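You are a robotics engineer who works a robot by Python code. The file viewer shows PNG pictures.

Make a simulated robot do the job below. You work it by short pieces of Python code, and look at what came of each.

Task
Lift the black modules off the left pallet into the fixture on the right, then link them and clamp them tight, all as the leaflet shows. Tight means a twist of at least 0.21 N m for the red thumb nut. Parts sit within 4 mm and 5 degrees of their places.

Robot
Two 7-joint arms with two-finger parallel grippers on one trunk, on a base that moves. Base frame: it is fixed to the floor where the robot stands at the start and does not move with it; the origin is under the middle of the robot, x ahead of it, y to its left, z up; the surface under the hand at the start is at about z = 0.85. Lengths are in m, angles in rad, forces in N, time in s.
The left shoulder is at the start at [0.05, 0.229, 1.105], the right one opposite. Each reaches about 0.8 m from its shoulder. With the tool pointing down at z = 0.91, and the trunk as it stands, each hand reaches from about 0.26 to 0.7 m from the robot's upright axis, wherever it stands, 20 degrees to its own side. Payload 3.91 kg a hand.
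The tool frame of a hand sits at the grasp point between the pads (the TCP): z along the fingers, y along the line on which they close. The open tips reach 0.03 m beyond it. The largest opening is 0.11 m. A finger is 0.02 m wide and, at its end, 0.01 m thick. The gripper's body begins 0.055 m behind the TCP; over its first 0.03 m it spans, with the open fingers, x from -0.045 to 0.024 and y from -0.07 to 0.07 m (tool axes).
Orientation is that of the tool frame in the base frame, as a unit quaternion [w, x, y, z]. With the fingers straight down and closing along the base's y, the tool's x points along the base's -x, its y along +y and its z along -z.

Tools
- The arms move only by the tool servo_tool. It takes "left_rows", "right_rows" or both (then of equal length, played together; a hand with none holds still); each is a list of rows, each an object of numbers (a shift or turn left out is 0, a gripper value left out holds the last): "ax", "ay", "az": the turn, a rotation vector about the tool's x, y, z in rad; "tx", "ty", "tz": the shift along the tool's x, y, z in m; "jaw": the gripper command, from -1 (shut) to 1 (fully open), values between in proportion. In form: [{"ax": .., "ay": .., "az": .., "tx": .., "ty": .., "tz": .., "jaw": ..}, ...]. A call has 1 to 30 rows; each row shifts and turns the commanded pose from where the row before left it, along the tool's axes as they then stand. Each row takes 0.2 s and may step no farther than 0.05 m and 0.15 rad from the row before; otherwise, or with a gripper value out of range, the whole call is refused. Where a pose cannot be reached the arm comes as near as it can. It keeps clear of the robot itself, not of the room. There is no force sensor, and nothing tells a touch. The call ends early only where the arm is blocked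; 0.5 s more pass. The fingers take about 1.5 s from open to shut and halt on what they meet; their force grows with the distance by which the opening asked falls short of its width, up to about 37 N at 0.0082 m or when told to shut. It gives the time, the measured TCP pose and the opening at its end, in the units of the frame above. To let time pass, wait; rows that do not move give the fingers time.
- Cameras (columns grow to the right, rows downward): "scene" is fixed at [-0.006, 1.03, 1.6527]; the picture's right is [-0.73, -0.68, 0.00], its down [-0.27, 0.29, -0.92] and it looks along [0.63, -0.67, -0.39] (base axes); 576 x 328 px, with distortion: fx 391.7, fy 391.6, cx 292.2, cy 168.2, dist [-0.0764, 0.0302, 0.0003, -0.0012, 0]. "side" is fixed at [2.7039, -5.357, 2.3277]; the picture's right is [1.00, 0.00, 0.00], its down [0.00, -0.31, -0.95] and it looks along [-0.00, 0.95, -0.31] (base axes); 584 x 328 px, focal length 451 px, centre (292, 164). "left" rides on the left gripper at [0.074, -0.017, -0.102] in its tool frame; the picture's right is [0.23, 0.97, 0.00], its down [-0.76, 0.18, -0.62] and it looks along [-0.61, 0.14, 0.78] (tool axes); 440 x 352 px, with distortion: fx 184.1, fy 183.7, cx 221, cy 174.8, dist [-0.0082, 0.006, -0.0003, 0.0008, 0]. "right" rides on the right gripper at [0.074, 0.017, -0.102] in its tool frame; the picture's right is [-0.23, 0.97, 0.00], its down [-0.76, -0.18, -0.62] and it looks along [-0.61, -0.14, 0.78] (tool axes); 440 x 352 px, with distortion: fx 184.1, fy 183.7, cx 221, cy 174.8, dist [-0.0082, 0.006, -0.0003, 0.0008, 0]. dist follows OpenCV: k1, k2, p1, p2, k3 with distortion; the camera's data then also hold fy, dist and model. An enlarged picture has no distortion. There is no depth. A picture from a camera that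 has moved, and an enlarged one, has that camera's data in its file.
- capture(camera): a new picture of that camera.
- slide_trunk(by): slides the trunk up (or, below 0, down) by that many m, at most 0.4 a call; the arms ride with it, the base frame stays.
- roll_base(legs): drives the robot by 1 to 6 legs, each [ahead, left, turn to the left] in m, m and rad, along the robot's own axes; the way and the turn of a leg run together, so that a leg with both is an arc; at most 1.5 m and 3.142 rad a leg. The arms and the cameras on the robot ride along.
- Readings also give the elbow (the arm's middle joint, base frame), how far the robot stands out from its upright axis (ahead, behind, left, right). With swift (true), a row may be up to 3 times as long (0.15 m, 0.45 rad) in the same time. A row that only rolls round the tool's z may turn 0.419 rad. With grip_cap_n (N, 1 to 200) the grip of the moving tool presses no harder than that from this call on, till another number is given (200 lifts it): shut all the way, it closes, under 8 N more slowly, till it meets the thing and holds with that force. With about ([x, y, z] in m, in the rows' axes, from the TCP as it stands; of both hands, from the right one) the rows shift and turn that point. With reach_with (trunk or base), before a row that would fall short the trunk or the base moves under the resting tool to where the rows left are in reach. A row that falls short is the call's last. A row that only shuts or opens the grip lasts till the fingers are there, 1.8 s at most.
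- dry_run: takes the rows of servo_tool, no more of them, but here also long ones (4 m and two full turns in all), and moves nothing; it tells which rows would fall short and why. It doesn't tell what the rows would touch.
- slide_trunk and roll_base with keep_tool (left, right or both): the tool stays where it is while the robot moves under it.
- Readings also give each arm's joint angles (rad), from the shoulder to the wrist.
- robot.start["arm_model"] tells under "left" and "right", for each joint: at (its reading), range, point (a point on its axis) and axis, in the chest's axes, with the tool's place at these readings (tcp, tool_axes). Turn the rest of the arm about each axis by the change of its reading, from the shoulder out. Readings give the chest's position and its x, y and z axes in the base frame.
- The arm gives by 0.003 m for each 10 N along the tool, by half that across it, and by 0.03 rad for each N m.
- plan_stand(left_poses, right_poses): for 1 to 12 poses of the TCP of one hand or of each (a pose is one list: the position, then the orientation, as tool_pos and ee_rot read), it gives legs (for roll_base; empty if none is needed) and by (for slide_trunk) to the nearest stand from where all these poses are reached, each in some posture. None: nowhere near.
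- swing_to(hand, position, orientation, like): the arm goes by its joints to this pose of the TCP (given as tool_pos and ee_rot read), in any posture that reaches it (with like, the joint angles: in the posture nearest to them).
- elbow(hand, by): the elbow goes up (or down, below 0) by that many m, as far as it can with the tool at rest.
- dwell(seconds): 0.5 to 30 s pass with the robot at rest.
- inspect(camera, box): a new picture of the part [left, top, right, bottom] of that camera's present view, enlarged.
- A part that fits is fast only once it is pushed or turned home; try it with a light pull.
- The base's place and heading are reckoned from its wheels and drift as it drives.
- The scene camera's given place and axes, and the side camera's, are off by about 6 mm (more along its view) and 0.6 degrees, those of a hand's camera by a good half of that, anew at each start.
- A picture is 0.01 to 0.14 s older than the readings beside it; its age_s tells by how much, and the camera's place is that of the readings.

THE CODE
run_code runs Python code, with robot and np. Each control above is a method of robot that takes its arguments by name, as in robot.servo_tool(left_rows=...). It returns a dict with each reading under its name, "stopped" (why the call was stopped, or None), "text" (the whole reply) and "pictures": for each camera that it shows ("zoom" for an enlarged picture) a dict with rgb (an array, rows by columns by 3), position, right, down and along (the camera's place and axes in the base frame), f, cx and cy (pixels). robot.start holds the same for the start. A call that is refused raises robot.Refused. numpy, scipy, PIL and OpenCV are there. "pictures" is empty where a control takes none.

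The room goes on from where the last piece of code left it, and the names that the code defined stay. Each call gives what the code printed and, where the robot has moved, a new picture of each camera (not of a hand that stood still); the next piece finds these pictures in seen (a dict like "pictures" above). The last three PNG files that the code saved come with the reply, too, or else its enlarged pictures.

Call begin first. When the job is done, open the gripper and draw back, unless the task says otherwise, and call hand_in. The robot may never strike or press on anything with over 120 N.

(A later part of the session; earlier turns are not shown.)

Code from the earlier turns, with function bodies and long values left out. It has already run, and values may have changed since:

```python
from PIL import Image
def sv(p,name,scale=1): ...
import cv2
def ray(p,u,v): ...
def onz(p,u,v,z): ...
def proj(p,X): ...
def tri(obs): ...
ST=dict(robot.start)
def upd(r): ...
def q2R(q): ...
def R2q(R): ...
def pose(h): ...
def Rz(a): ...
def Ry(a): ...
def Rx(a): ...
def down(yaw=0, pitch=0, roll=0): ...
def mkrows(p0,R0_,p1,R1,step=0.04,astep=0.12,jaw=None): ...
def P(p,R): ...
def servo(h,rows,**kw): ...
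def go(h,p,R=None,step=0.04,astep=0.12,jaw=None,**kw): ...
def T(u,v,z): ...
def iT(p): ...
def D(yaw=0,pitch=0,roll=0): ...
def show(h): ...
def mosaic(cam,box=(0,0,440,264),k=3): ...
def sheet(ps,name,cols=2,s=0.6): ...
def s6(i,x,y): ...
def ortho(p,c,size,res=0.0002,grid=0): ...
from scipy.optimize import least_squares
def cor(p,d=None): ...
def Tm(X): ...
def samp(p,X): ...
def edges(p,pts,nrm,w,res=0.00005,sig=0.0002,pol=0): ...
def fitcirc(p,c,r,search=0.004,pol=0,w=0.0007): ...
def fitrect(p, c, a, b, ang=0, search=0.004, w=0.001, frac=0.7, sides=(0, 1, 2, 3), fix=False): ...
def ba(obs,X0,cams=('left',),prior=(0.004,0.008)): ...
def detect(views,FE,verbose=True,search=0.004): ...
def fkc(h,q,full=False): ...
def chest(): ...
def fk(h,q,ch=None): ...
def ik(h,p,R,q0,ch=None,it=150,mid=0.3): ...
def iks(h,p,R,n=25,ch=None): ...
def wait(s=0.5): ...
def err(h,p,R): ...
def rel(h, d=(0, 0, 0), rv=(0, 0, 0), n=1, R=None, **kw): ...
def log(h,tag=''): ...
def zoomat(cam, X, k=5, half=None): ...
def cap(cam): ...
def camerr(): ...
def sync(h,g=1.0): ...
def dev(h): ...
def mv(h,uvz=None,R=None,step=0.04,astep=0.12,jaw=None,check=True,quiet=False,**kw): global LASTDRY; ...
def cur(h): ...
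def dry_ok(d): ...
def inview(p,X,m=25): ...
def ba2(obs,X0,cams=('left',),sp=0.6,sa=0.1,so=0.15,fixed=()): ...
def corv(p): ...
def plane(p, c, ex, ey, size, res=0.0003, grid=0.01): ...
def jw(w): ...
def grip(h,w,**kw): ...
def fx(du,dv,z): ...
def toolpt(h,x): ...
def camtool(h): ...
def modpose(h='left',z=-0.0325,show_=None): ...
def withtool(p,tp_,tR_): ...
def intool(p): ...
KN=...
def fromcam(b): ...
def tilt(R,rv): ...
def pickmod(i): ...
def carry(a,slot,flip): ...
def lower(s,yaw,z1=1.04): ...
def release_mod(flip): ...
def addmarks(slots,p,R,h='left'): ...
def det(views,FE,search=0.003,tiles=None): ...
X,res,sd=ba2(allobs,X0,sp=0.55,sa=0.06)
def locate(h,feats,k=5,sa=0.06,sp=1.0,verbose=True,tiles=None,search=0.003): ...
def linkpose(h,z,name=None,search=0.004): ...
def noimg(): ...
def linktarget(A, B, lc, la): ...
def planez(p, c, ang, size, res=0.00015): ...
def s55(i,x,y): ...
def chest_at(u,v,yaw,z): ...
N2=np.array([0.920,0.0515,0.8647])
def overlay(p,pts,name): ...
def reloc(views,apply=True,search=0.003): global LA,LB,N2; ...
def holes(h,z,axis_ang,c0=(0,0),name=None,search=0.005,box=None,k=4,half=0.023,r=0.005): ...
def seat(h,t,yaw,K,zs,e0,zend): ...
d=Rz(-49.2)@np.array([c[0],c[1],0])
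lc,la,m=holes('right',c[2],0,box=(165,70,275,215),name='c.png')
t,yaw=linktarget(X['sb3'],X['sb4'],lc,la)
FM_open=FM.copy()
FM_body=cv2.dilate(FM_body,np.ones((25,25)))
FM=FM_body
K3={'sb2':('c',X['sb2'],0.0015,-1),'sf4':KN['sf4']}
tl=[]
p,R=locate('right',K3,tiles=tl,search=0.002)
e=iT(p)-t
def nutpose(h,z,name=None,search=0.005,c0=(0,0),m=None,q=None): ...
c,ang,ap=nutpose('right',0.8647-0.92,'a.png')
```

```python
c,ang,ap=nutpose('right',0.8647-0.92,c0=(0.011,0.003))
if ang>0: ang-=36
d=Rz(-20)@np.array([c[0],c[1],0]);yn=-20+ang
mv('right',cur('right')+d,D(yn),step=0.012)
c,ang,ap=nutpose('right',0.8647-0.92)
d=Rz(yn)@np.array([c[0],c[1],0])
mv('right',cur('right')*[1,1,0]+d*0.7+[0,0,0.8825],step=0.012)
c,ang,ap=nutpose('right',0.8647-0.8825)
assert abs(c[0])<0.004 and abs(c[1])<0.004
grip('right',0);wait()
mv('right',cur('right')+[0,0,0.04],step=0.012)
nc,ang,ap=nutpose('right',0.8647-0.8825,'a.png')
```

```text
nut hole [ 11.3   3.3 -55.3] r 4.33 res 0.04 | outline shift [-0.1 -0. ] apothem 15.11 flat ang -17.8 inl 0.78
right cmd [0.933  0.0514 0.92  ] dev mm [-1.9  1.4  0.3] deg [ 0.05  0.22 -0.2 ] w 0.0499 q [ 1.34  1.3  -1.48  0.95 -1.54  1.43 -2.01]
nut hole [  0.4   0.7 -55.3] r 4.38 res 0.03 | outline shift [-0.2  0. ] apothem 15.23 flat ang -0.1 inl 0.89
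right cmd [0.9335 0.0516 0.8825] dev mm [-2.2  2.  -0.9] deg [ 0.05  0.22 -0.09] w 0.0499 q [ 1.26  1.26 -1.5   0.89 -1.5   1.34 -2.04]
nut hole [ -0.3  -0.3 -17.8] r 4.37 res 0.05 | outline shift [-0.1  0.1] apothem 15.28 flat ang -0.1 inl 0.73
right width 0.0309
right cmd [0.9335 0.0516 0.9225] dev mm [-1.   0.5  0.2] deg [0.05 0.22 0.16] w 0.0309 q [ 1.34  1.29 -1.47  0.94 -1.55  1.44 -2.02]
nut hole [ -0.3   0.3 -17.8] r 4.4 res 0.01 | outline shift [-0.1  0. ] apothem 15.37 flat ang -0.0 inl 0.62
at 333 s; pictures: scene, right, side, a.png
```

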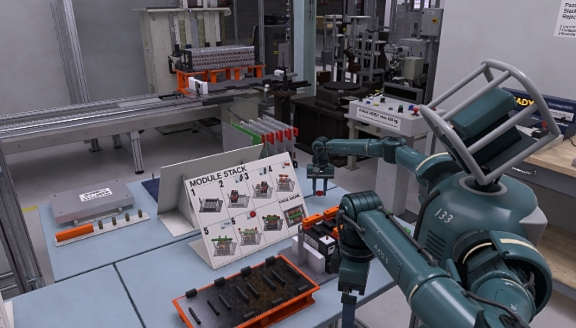

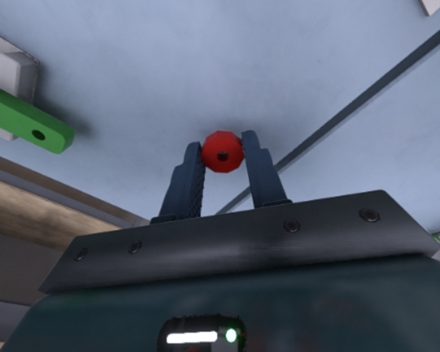

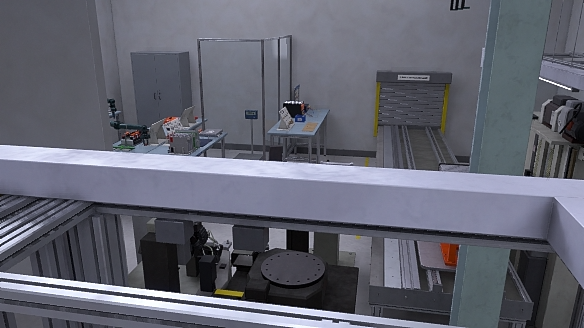

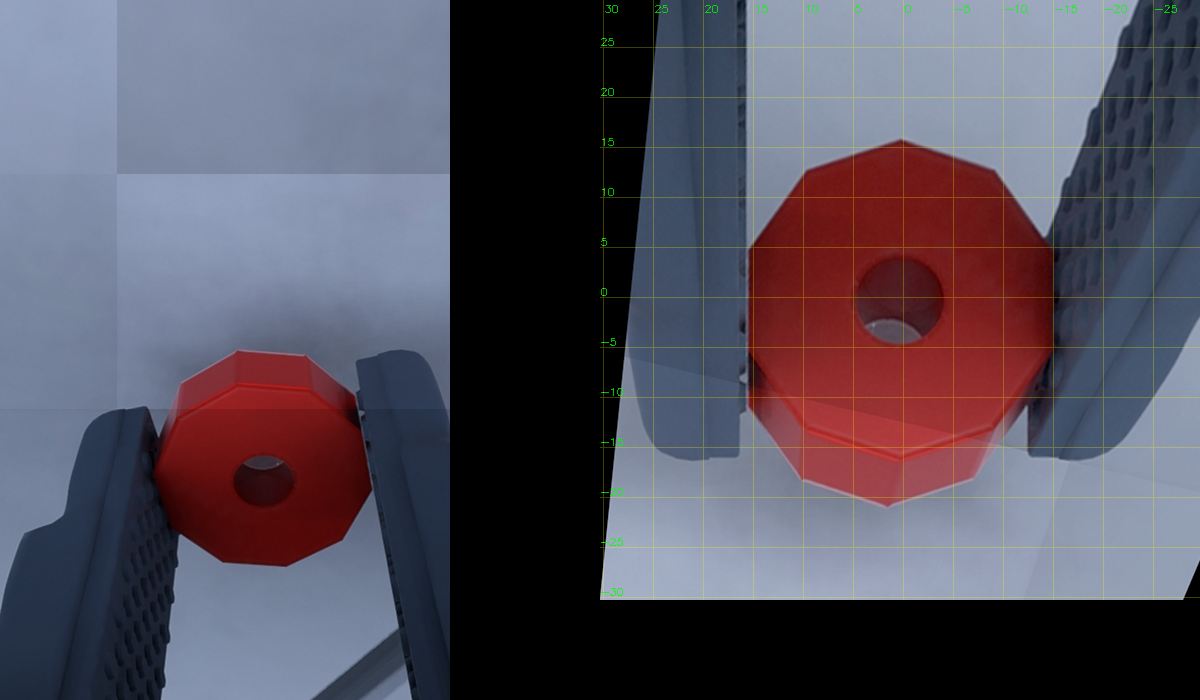

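```python
mv('right',(0.86,0.03,1.03),step=0.03)
mv('right',(0.70,0.12,1.11),D(-10),step=0.03)
r=upd(robot.roll_base(legs=[[0,0,np.radians(-47)]]));print(r['stopped'],ST['robot x, y, heading'],ST['stands out'])
wait();sync('left');sync('right');show('left');show('right');print(iT(chest()[0]))
mv('right',(0.52,0.02,1.08),D(-10),step=0.03)
mv('right',(0.55,0.18,1.08),D(0),step=0.03);wait()
W=[mosaic('right',box=(0,0,440,220))]
overlay(W[0],{n:KN[n][1] for n in KN},'a.png')
```

```text
right cmd [0.86 0.03 1.03] dev mm [-4.4  0.6 -0.5] deg [0.17 0.2  0.06] w 0.0309 q [ 1.48  1.59 -1.33  1.44 -1.58  1.72 -1.81]
right cmd [0.7  0.12 1.11] dev mm [-3.5  1.6 -0.6] deg [ 0.   -0.11 -0.22] w 0.0309 q [ 1.56  1.59 -1.12  2.05 -1.36  1.96 -1.64]
None [0.1997, 0.1466, -0.202] [0.374, 0.295, 0.557, 0.599]
left uvz [0.4922 0.4058 1.128 ] ypr [-11.16   0.05   0.36] w 0.1095 q [ 2.34  1.08 -1.88  2.24  2.08 -1.66  0.95] t 339.6
right uvz [ 0.4775 -0.2516  1.1092] ypr [-58.66   0.12   0.22] w 0.0309 q [ 1.56  1.59 -1.12  2.05 -1.36  1.96 -1.64] t 339.6
[0.1714 0.1792 1.1732]
right cmd [0.52 0.02 1.08] dev mm [-2.9  4.   0.8] deg [-0.23  0.11 -0.11] w 0.0309 q [ 1.68  0.79 -1.35  2.16 -1.33  1.78 -1.58]
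right cmd [0.55 0.18 1.08] dev mm [ 1.6  2.9 -3.4] deg [-0.25  0.21  0.07] w 0.0309 q [ 1.68  0.24 -1.4   1.77 -1.42  1.75 -1.61]
at 344 s; pictures: scene, right, left, side, a.png
```

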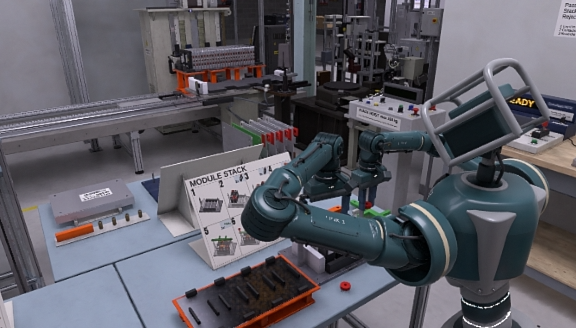

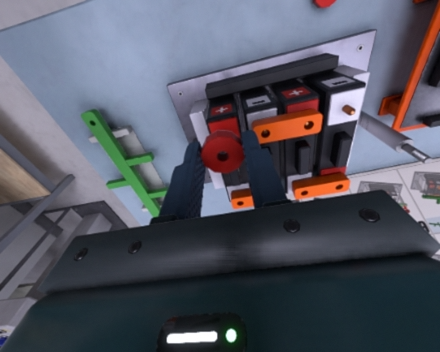

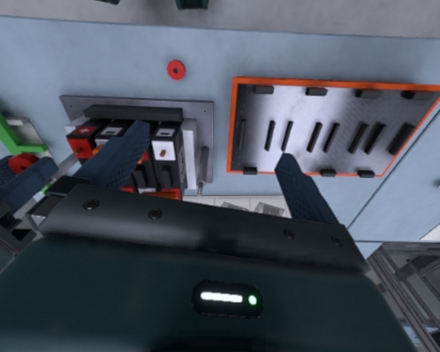

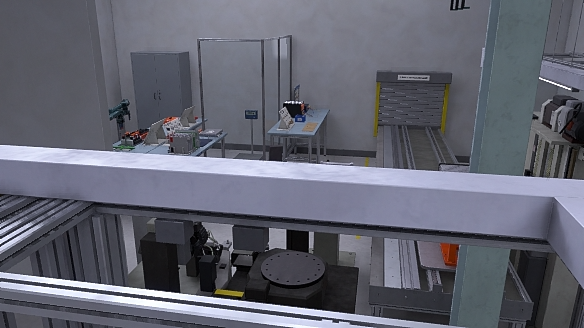

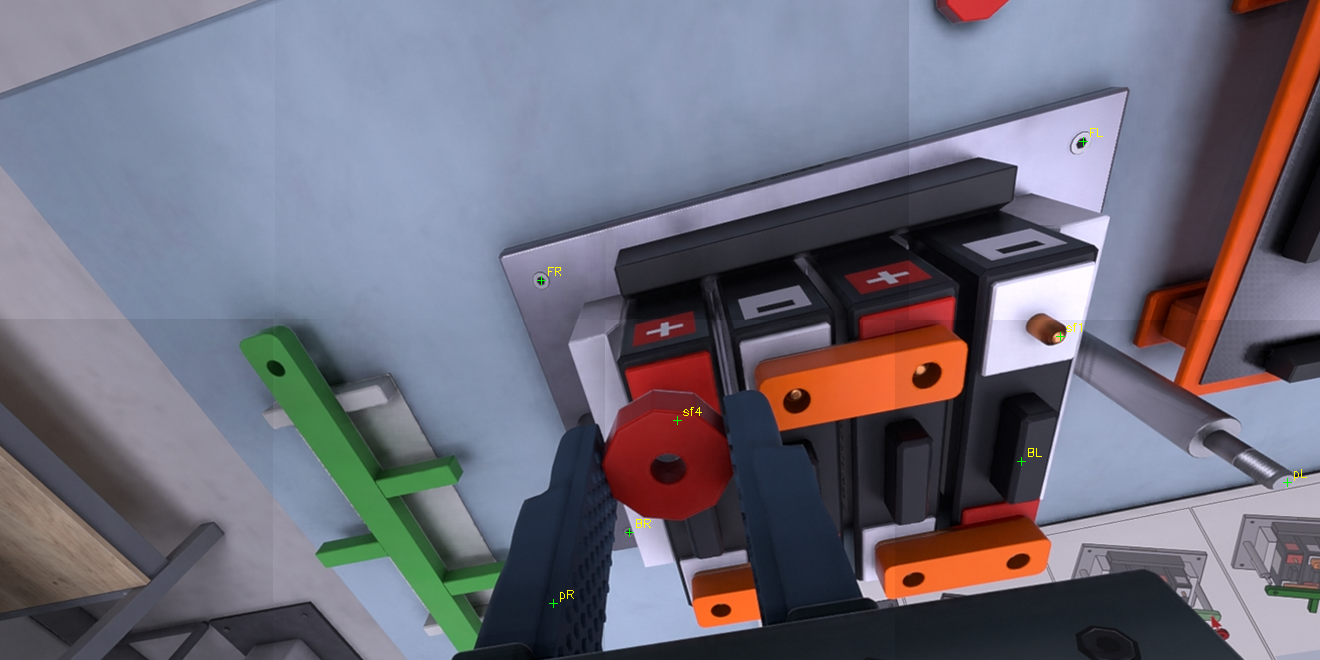

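```python
mv('left',(0.45,0.56,1.10),D(0))
mv('right',(0.48,0.05,1.04),D(0),step=0.03)
mv('right',(0.48,0.05,0.895),step=0.025)
c,ang,ap=nutpose('right',-0.017)
mv('right',(0.48,0.05,0.886),step=0.004);
mv('right',(0.48,0.05,0.881),step=0.0025);wait();print(dev('right'))
grip('right',0.05);wait()
mv('right',(0.48,0.05,0.92),step=0.015)
c,ang,ap=nutpose('right',0.8647-0.92);N2=np.array([0.48+c[0],0.05+c[1],0.8647]);print(N2)
mv('right',(0.50,0.0,1.02),D(0),jaw=1)
VB=[]
for (u,v,z,y,p,ro) in [(0.58,-0.04,1.05,0,0,0),(0.67,-0.03,1.07,-60,0,0),(0.68,-0.02,1.07,-170,0,0),(0.66,-0.08,1.05,40,0,0)]:
    if y==40: mv('right',(0.67,-0.05,1.07),D(-60))
    mv('right',(u,v,z),D(y,p,ro));wait()
    VB.append(mosaic('right',box=(0,0,440,220)))
sheet(VB,'a.png',s=0.6,cols=2)
```

```text
left cmd [0.45 0.56 1.1 ] dev mm [ 2.  -2.4  1.2] deg [-0.13  0.22 -0.15] w 0.1095 q [ 2.34  1.66 -1.84  2.26  1.86 -1.99  0.7 ]
right cmd [0.48 0.05 1.04] dev mm [-2.9  0.8 -0.5] deg [-0.12  0.1  -0.04] w 0.0309 q [ 1.58  0.72 -1.36  2.31 -1.42  1.72 -1.57]
right cmd [0.48  0.05  0.895] dev mm [-2.3  1.5 -0.9] deg [-0.25  0.21 -0.04] w 0.0309 q [ 1.3   0.73 -1.64  2.27 -1.88  1.52 -1.61]
nut hole [ -0.9   0.5 -17. ] r 4.26 res 0.05 | outline shift [ 0. -0.] apothem 15.24 flat ang -0.4 inl 0.71
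right cmd [0.48  0.05  0.886] dev mm [-1.8  0.7 -1.2] deg [-0.13  0.22 -0.04] w 0.0309 q [ 1.29  0.73 -1.65  2.26 -1.9   1.5  -1.61]
right cmd [0.48  0.05  0.881] dev mm [-0.5  1.6  0.8] deg [-0.24  0.09 -0.04] w 0.0309 q [ 1.28  0.73 -1.66  2.25 -1.92  1.5  -1.61]
(array([-0.6724,  1.7785,  0.8   ]), array([-0.2386,  0.0933, -0.0407]))
right width 0.0496
right cmd [0.48 0.05 0.92] dev mm [-2.2  1.  -3.4] deg [-0.24  0.09 -0.04] w 0.0497 q [ 1.34  0.73 -1.6   2.3  -1.82  1.55 -1.59]
nut hole [  2.3   0.2 -55.3] r 4.44 res 0.05 | outline shift [-0.1  0. ] apothem 15.48 flat ang -0.2 inl 0.92
[0.4823 0.0502 0.8647]
right cmd [0.5  0.   1.02] dev mm [-1.2 -0.4 -1.3] deg [-0.12  0.1  -0.04] w 0.1101 q [ 1.57  0.91 -1.42  2.29 -1.47  1.69 -1.78]
right cmd [ 0.58 -0.04  1.05] dev mm [-1.1  0.6 -1.6] deg [-0.15  0.33 -0.04] w 0.1101 q [ 1.61  0.91 -1.4   1.97 -1.46  1.75 -2.08]
right cmd [ 0.67 -0.03  1.07] dev mm [-0.8 -0.5 -2. ] deg [-0.01  0.26 -0.13] w 0.1101 q [ 1.66  0.7  -1.42  1.56 -1.5   1.78 -1.24]
right cmd [ 0.68 -0.02  1.07] dev mm [-0.1  1.2 -0.4] deg [-0.13  0.09 -0.17] w 0.1101 q [ 1.7   0.65 -1.49  1.51 -1.47  1.74  0.68]
right cmd [ 0.67 -0.05  1.07] dev mm [-0.5  1.3  0.5] deg [ 0.01 -0.26  0.19] w 0.1101 q [ 1.66  0.74 -1.43  1.57 -1.51  1.77 -1.28]
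Traceback (most recent call last):
  File "code66", line 15, in <module>
    mv('right',(u,v,z),D(y,p,ro));wait()
    ~~^^^^^^^^^^^^^^^^^^^^^^^^^^^
  File "code19", line 14, in mv
    if not dry_ok(d): raise RuntimeError('dry run: '+d['text'])
                      ^^^^^^^^^^^^^^^^^^^^^^^^^^^^^^^^^^^^^^^^^
RuntimeError: dry run: right hand would fall short: row 15 (row 15: joint 7 at its end (1 is at the shoulder); short by 0.001 m and 0.052 rad; another posture of the arm reaches the last pose; with reach_with the robot looks for a place from which the rows are in reach)
at 367 s; pictures: scene, right, left, side, 1372_zoom.png, 1373_zoom.png, 1374_zoom.png
```

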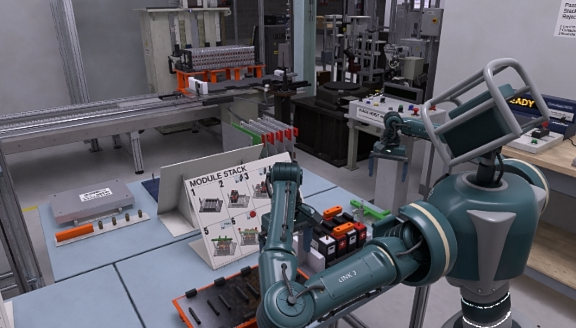

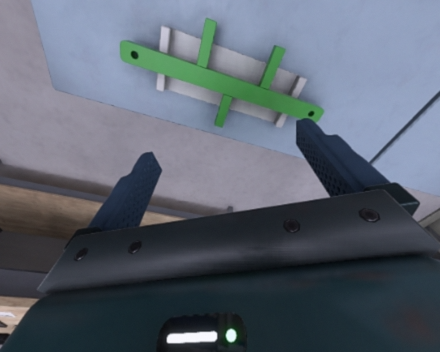

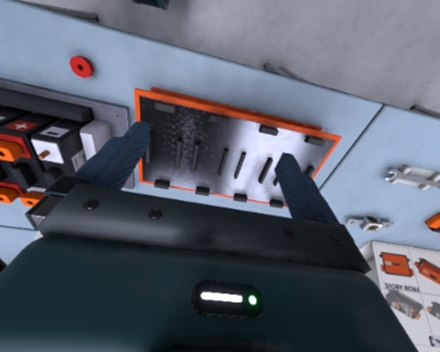

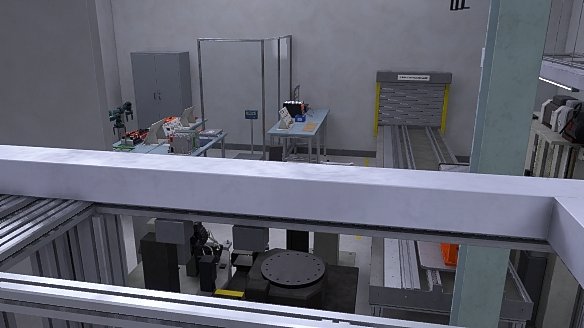

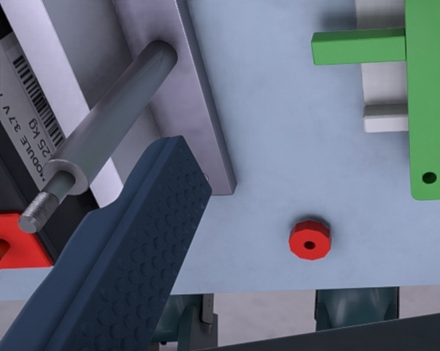

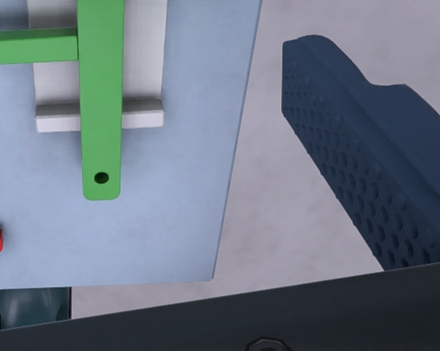

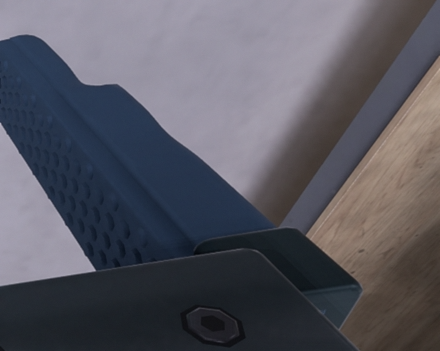

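```python
FM=FM_open
FB={'h1':('c',[0.549,-0.036,0.883],0.0045,0),'h2':('c',[0.812,-0.037,0.883],0.0045,0)}
tl=[];ob=det(VB+[W[0]],FB,search=0.005,tiles=tl);ob+=det(VB+[W[0]],{n:KN[n] for n in('FR','BR','pR','sf4','FL','sf1')},tiles=tl)
X0={**{n:np.array(FB[n][1]) for n in FB},**{n:np.array(KN[n][1]) for n in('FR','BR','pR','sf4','FL','sf1')}}
XB,res,sd=ba2(ob,X0,cams=(),sp=0.6,sa=0.06,fixed=('FR','BR','pR','sf4','FL','sf1'))
print(XB['h1'],XB['h2'],np.linalg.norm(XB['h1']-XB['h2']),np.sqrt((res**2).mean()));[print(np.round(p['dv']*1000,1)) for p in VB+[W[0]]]
Bc=(XB['h1']+XB['h2'])/2
sheet(tl,'b.png',cols=12,s=1)
a=plane(corv(VB[1]),Bc,[1,0,0],[0,1,0],(0.33,0.16),0.00025,0.01)
b=planez(corv(VB[1]),Bc+[0,0.012,-0.01],0,(0.2,0.05),0.00015)
c_=planez(corv(VB[0]),Bc+[-0.053,0.04,-0.01],90,(0.2,0.05),0.00015)
sheet([a,np.vstack([b,c_])],'a.png',cols=1,s=1)
```

```text
[ 0.5493 -0.037   0.8825] [ 0.812 -0.037  0.883] 0.26265305304756226 0.09862315230675682
[ 0.6 -0.1 -0.4 -0.6  0.5 -0.7]
[ 0.1  0.1  0.1 -0.1  0.1 -0. ]
[ 0.9  0.1 -0.7 -0.8  0.6  0.9]
[ 0.2  0.  -0.7  0.3  0.6 -0.4]
at 367 s; pictures: b.png, a.png
```

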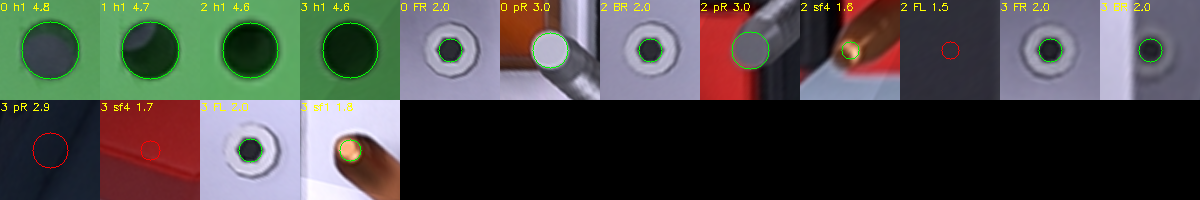

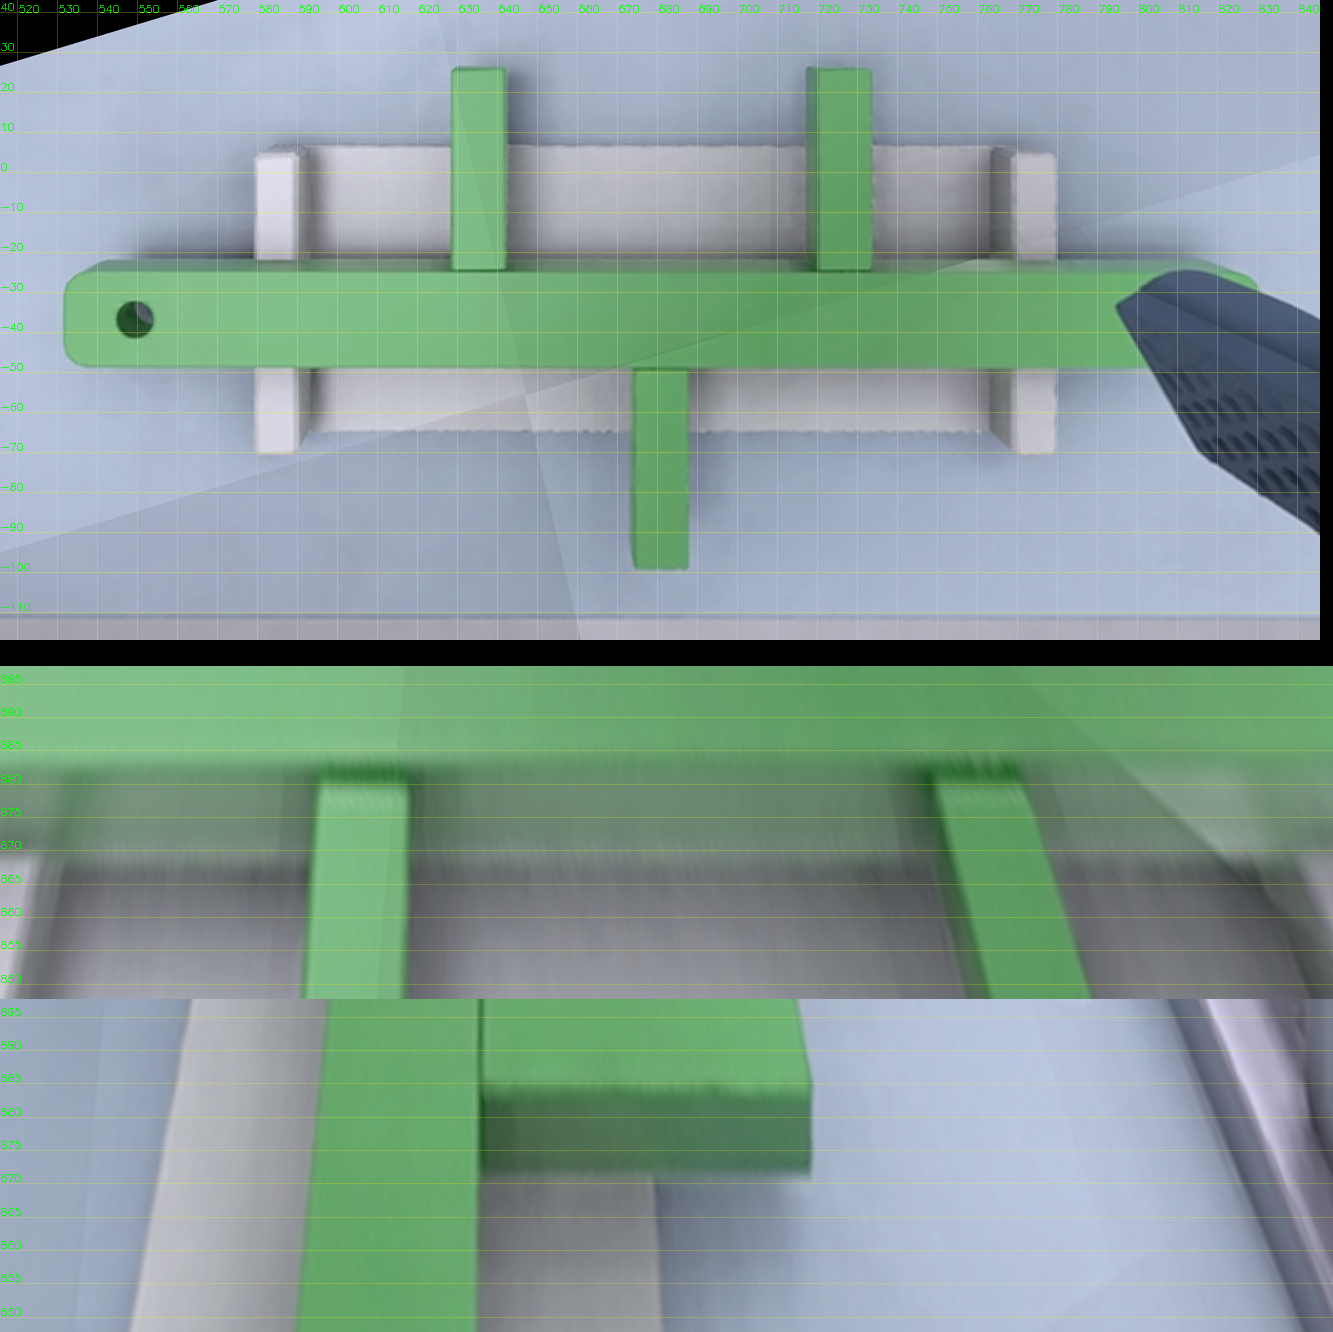

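```python
def barpose(h,z,name=None,g=0.023):
    # bar centre in the tool's pseudo table axes, its direction, from the edges of its top face
    m=mosaic(h,box=(110,0,330,215),k=4);q=intool(m);o=iT(q['position'])
    P_=[];N=[]
    def seg(a,b,n,k=12):
        for s in np.linspace(0,1,k): P_.append(np.array(a)*(1-s)+np.array(b)*s);N.append(n)
    seg((-0.033,0.012,0),(0.0,0.012,0),(0,1,0),24)
    seg((-0.058,-0.012,0),(-0.012,-0.012,0),(0,-1,0),24)
    seg((-0.053,0.018,0),(-0.053,0.058,0),(-1,0,0));seg((-0.039,0.018,0),(-0.039,0.058,0),(1,0,0))
    seg((-0.007,-0.034,0),(-0.007,-0.058,0),(-1,0,0))
    seg((-0.051,0.063,0),(-0.041,0.063,0),(0,1,0),8)
    P_=np.array(P_);N=np.array(N,float);x=np.array([-g,0,0.])
    def W_(x): return P_@Rz(x[2]).T+[x[0],x[1],z],N@Rz(x[2]).T
    best=None
    for du in np.arange(-0.004,0.0041,0.0005):
        for dv in np.arange(-0.004,0.0041,0.0005):
            Pw,Nw=W_(x+[du,dv,0]);s=np.linalg.norm(samp(q,Pw+0.0006*Nw)-samp(q,Pw-0.0006*Nw),axis=1).mean()
            if best is None or s>best[0]: best=(s,x+[du,dv,0])
    x=best[1]
    for it in range(3):
        Pw,Nw=W_(x);s,g_=edges(q,Pw,Nw,0.0009);E=Pw+s[:,None]*Nw
        r=least_squares(lambda x:((E-W_(x)[0])*W_(x)[1]).sum(1)*1000,x,loss='cauchy',f_scale=0.15,x_scale=[1e-3,1e-3,1]);x=r.x
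    print('bar centre',np.round(x[:2]*1000,1),'ang',round(x[2],2),'edge res',[round(float(np.median(a)),2) for a in np.split(r.fun,[24,48,60,72,84])])
    if name:
        c0=np.array([-0.025,0,z]);im=plane(q,c0,[0,-1,0],[1,0,0],(0.15,0.13),0.00015,0.01).copy()
        for e in E: cv2.circle(im,(int(im.shape[1]/2-(e[1]-c0[1])/0.00015),int(im.shape[0]/2-(e[0]-c0[0])/0.00015)),1,(255,0,0),-1)
        Image.fromarray(im).save(name)
    return np.array([x[0],x[1],z]),x[2]
mv('right',(0.704,-0.037,1.0),D(0),jaw=jw(0.045))
mv('right',(0.704,-0.037,0.925),step=0.02);wait()
bc,ba_=barpose('right',0.8825-0.924,'a.png')
```

```text
right cmd [ 0.704 -0.037  1.   ] dev mm [ 0.4  0.9 -3. ] deg [-0.35  0.08  0.19] w 0.0446 q [ 1.54  0.64 -1.47  1.42 -1.61  1.65 -2.39]
right cmd [ 0.704 -0.037  0.925] dev mm [-1.4 -0.3 -1.1] deg [-0.25  0.21 -0.04] w 0.0446 q [ 1.41  0.64 -1.52  1.41 -1.69  1.52 -2.39]
bar centre [-23.2  -0.8] ang 0.02 edge res [-0.0, -0.05, -0.05, -0.05, -0.01, -0.25]
at 371 s; pictures: scene, right, side, a.png
```

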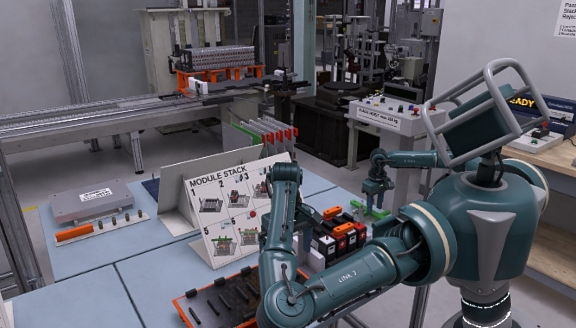

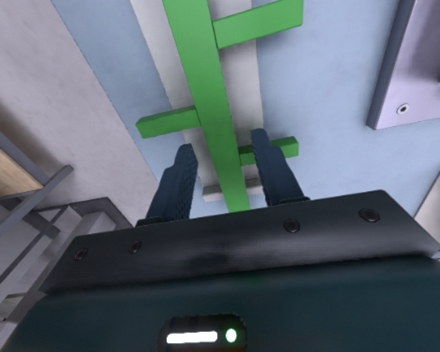

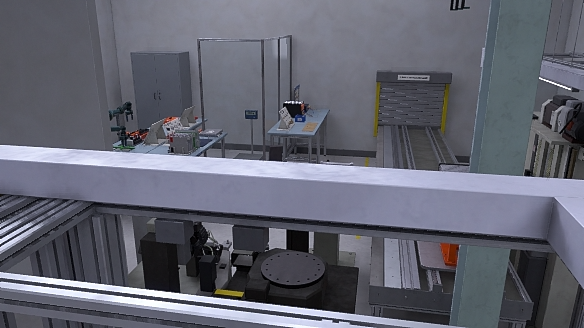

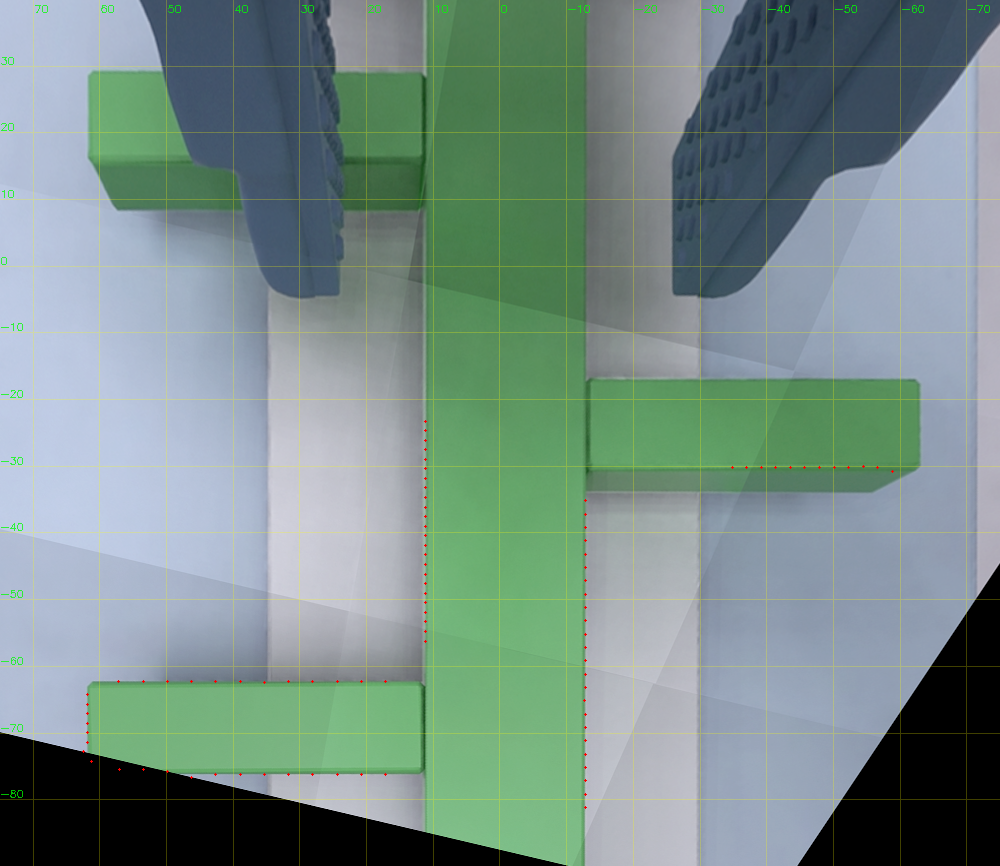

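```python
mv('right',(0.704,-0.0375,0.902),step=0.008);wait()
bc,ba_=barpose('right',0.8825-0.901)
grip('right',0);wait()
bc,ba_=barpose('right',0.8825-0.901)
mv('right',(0.704,-0.0375,0.93),step=0.007);wait(1)
bc,ba_=barpose('right',0.8825-0.901,'a.png')
r=robot.inspect(camera='scene',box=[340,175,420,240]); sv(r['pictures']['zoom'],'b.png',1.5)
```

```text
right cmd [ 0.704  -0.0375  0.902 ] dev mm [-2.1 -0.  -1.5] deg [-0.25  0.21 -0.04] w 0.0446 q [ 1.38  0.64 -1.53  1.4  -1.71  1.47 -2.4 ]
bar centre [-22.2   0.2] ang 0.02 edge res [-0.02, -0.06, -0.06, -0.04, -0.04, -0.27]
right width 0.0237
bar centre [-22.3   0.4] ang 0.05 edge res [-0.05, -0.05, -0.05, -0.08, -0.02, -0.35]
right cmd [ 0.704  -0.0375  0.93  ] dev mm [-1.2 -0.9 -1.5] deg [-0.24  0.09 -0.04] w 0.0236 q [ 1.42  0.65 -1.51  1.42 -1.69  1.52 -2.39]
bar centre [-22.2   0.4] ang 0.05 edge res [-0.05, -0.05, -0.05, -0.05, -0.03, -0.37]
at 376 s; pictures: scene, right, side, a.png, b.png
```

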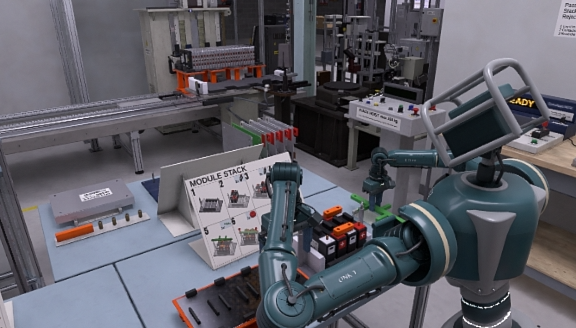

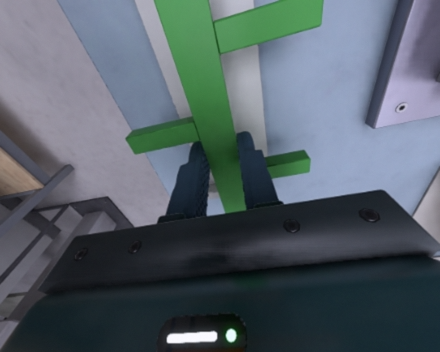

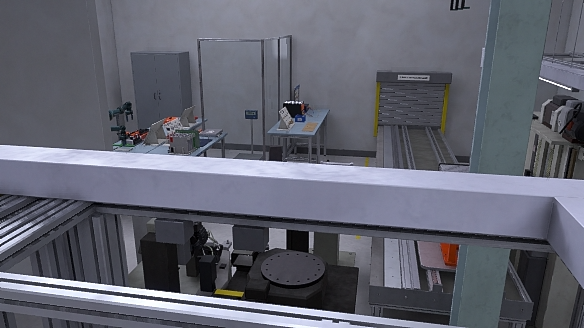

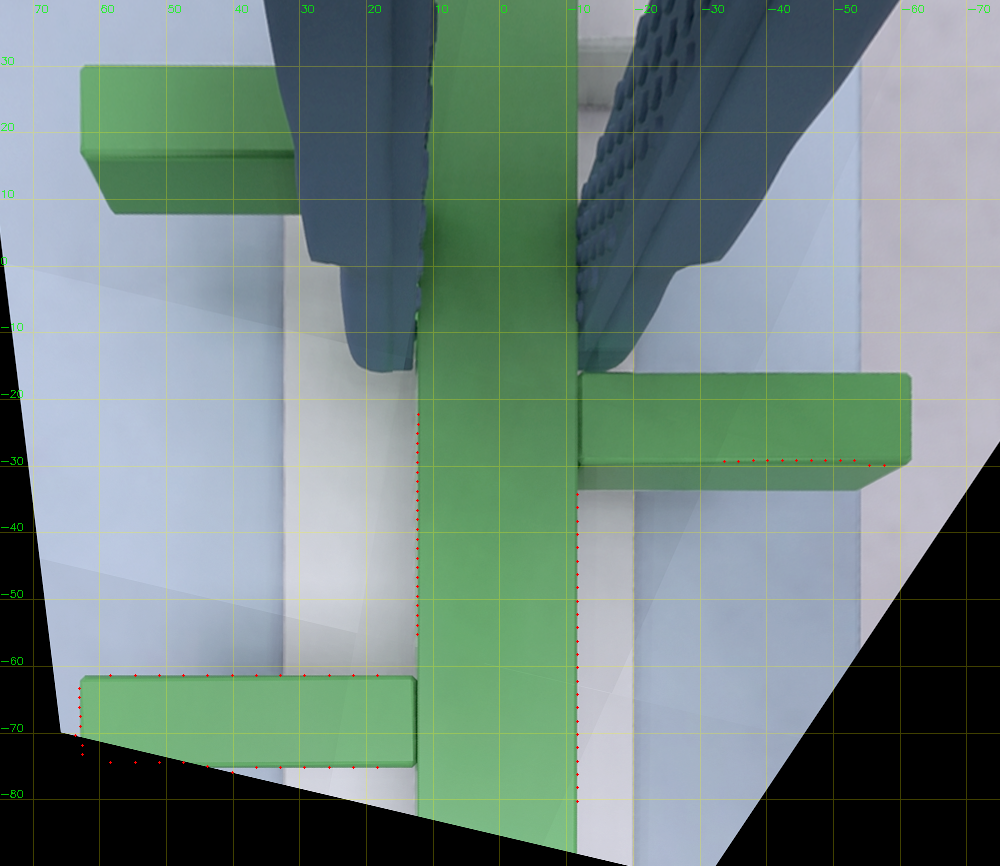

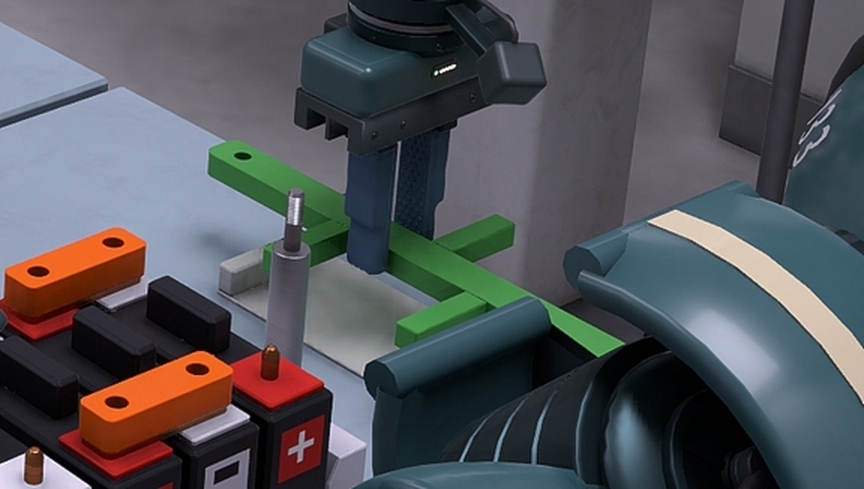

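```python
t,yaw=linktarget(X['pL'],X['pR'],bc,ba_);print(t,yaw)
mv('right',(0.704,-0.0375,1.07),step=0.025)
mv('right',(0.66,0.10,1.07),D(-55),step=0.02,astep=0.08)
mv('right',(t[0],t[1],1.07),D(yaw),step=0.02,astep=0.08)
mv('left',(0.56,0.57,1.06),D(-45))
mv('left',(0.62,0.53,1.02),D(-85,15))
mv('right',(t[0],t[1],t[2]+0.014+0.008),step=0.01);wait()
FM=FM_body
tl=[];p,R=locate('right',KN,tiles=tl);print(np.round((iT(p)-t)*1000,1))
bc2,ba2_=barpose('right',bc[2])
sheet(tl,'b.png',cols=12,s=1);sv(mosaic('right',box=(0,0,440,220),k=3),'a.png')
z=zoomat('left',X['pL'],4);sv(z,'c.png',2)
```

```text
[0.6312 0.2251 1.0332] -90.05779017540374
right cmd [ 0.704  -0.0375  1.07  ] dev mm [-1.2  0.6 -0.2] deg [-0.24  0.09 -0.04] w 0.0236 q [ 1.67  0.63 -1.44  1.39 -1.53  1.77 -2.39]
right cmd [0.66 0.1  1.07] dev mm [ 0.3  1.4 -1.7] deg [-0.17  0.19 -0.1 ] w 0.0236 q [ 1.68  0.38 -1.44  1.48 -1.48  1.75 -1.08]
right cmd [0.6312 0.2251 1.07  ] dev mm [ 0.5  0.3 -1.4] deg [0.16 0.01 0.32] w 0.0236 q [ 1.71  0.05 -1.48  1.34 -1.46  1.7  -0.3 ]
left cmd [0.56 0.57 1.06] dev mm [ 0.9 -1.7 -0.8] deg [-0.22  0.07 -0.04] w 0.1095 q [ 2.17  1.4  -2.    1.94  1.73 -1.69 -0.23]
left cmd [0.62 0.53 1.02] dev mm [ 1.4 -0.5 -0. ] deg [-0.05  0.01 -0.08] w 0.1095 q [ 1.92  1.26 -1.91  1.73  1.9  -1.42 -1.03]
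right cmd [0.6312 0.2251 1.0552] dev mm [-0.7  0.9 -1.7] deg [-0.   -0.    0.32] w 0.0236 q [ 1.68  0.06 -1.5   1.35 -1.48  1.67 -0.29]
locate nut:0.1 sf1:0.1 | true-cmd [-0.7  1.6 -2.7] deg [0.02 0.12 0.27] | cam-cmd [-0.9  1.6 -2.1]
[-0.7  1.6 19.3]
bar centre [-22.2   0.6] ang 0.21 edge res [0.19, 0.11, -0.13, -0.02, 0.04, -0.58]
at 388 s; pictures: scene, right, left, side, b.png, a.png, c.png
```

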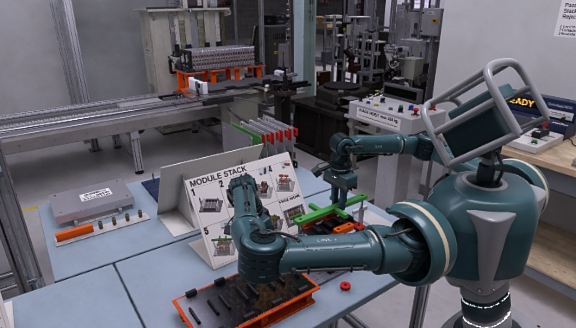

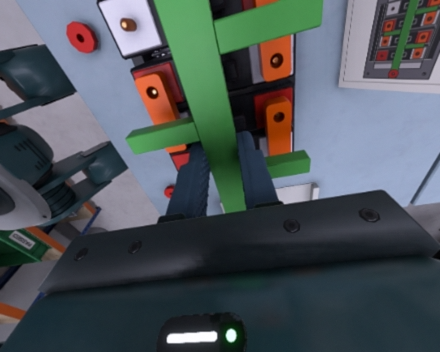

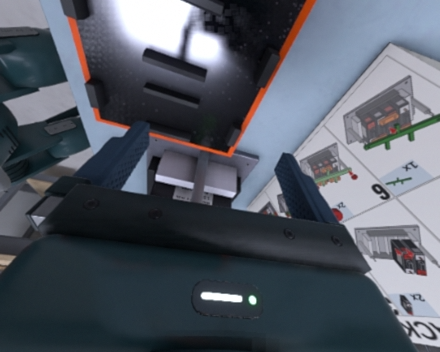

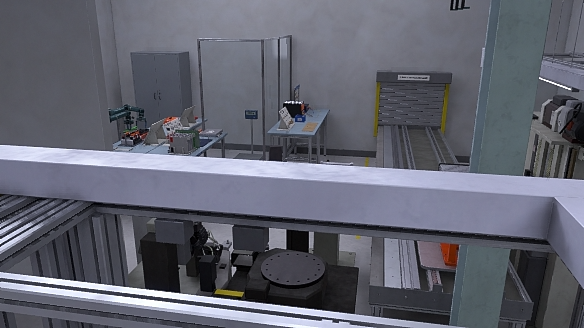

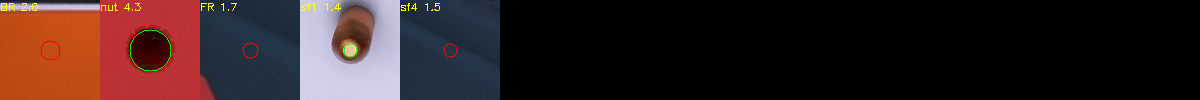

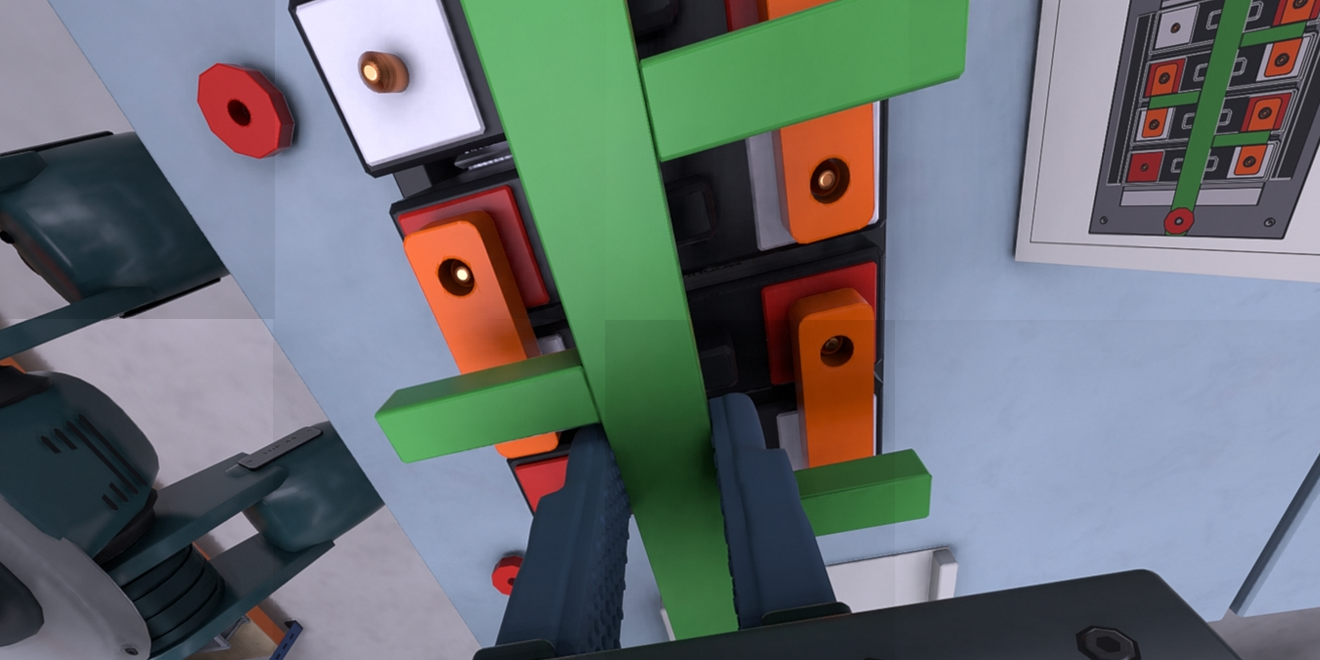

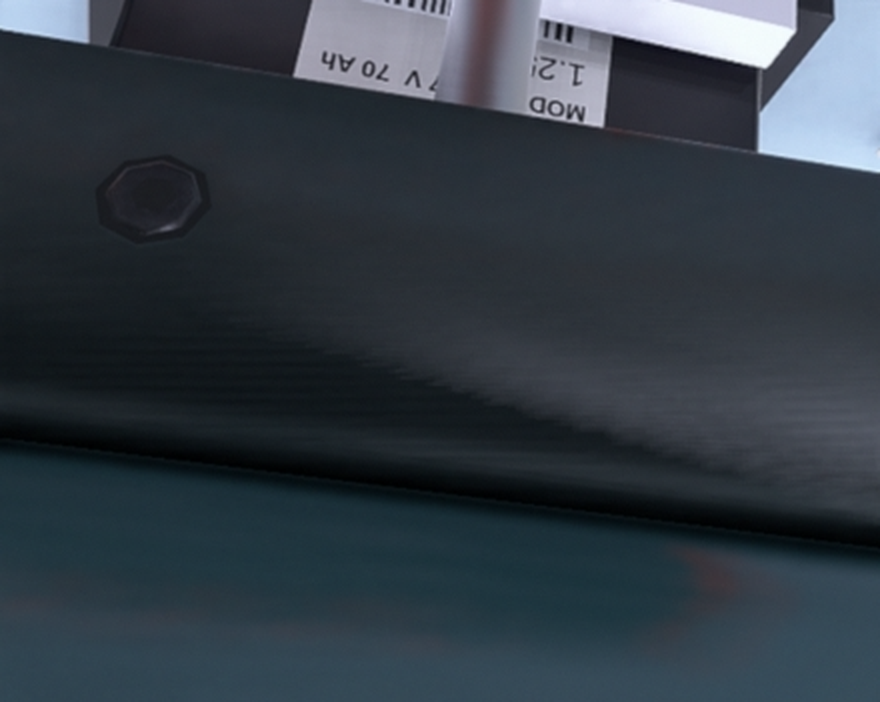

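```python
mv('left',(0.62,0.48,1.045),D(-88,48),step=0.02,astep=0.1);wait()
K4={'nut':KN['nut'],'sf1':KN['sf1'],'sf2':('c',X['sf2'],0.0015,-1),'sb2':('c',X['sb2'],0.0015,-1)}
tl=[];p,R=locate('right',K4,tiles=tl,search=0.002);print(np.round((iT(p)-t)*1000,1));sheet(tl,'b.png',cols=12,s=1)
z=zoomat('left',X['pL'],6);sv(z,'c.png',2)
r=robot.inspect(camera='scene',box=[285,180,385,240]); sv(r['pictures']['zoom'],'a.png',2)
```

```text
left cmd [0.62  0.48  1.045] dev mm [ 1.9 -0.6 -0.5] deg [ 0.05 -0.12 -0.07] w 0.1095 q [ 1.74  1.32 -1.78  1.65  2.42 -1.26 -1.35]
locate nut:0.1 sf1:0.3 sf2:0.0 sb2:0.2 | true-cmd [ 0.   1.6 -1.7] deg [0.04 0.11 0.32] | cam-cmd [-0.8  1.6 -2. ]
[ 0.   1.6 20.3]
at 390 s; pictures: scene, left, side, b.png, c.png, a.png
```

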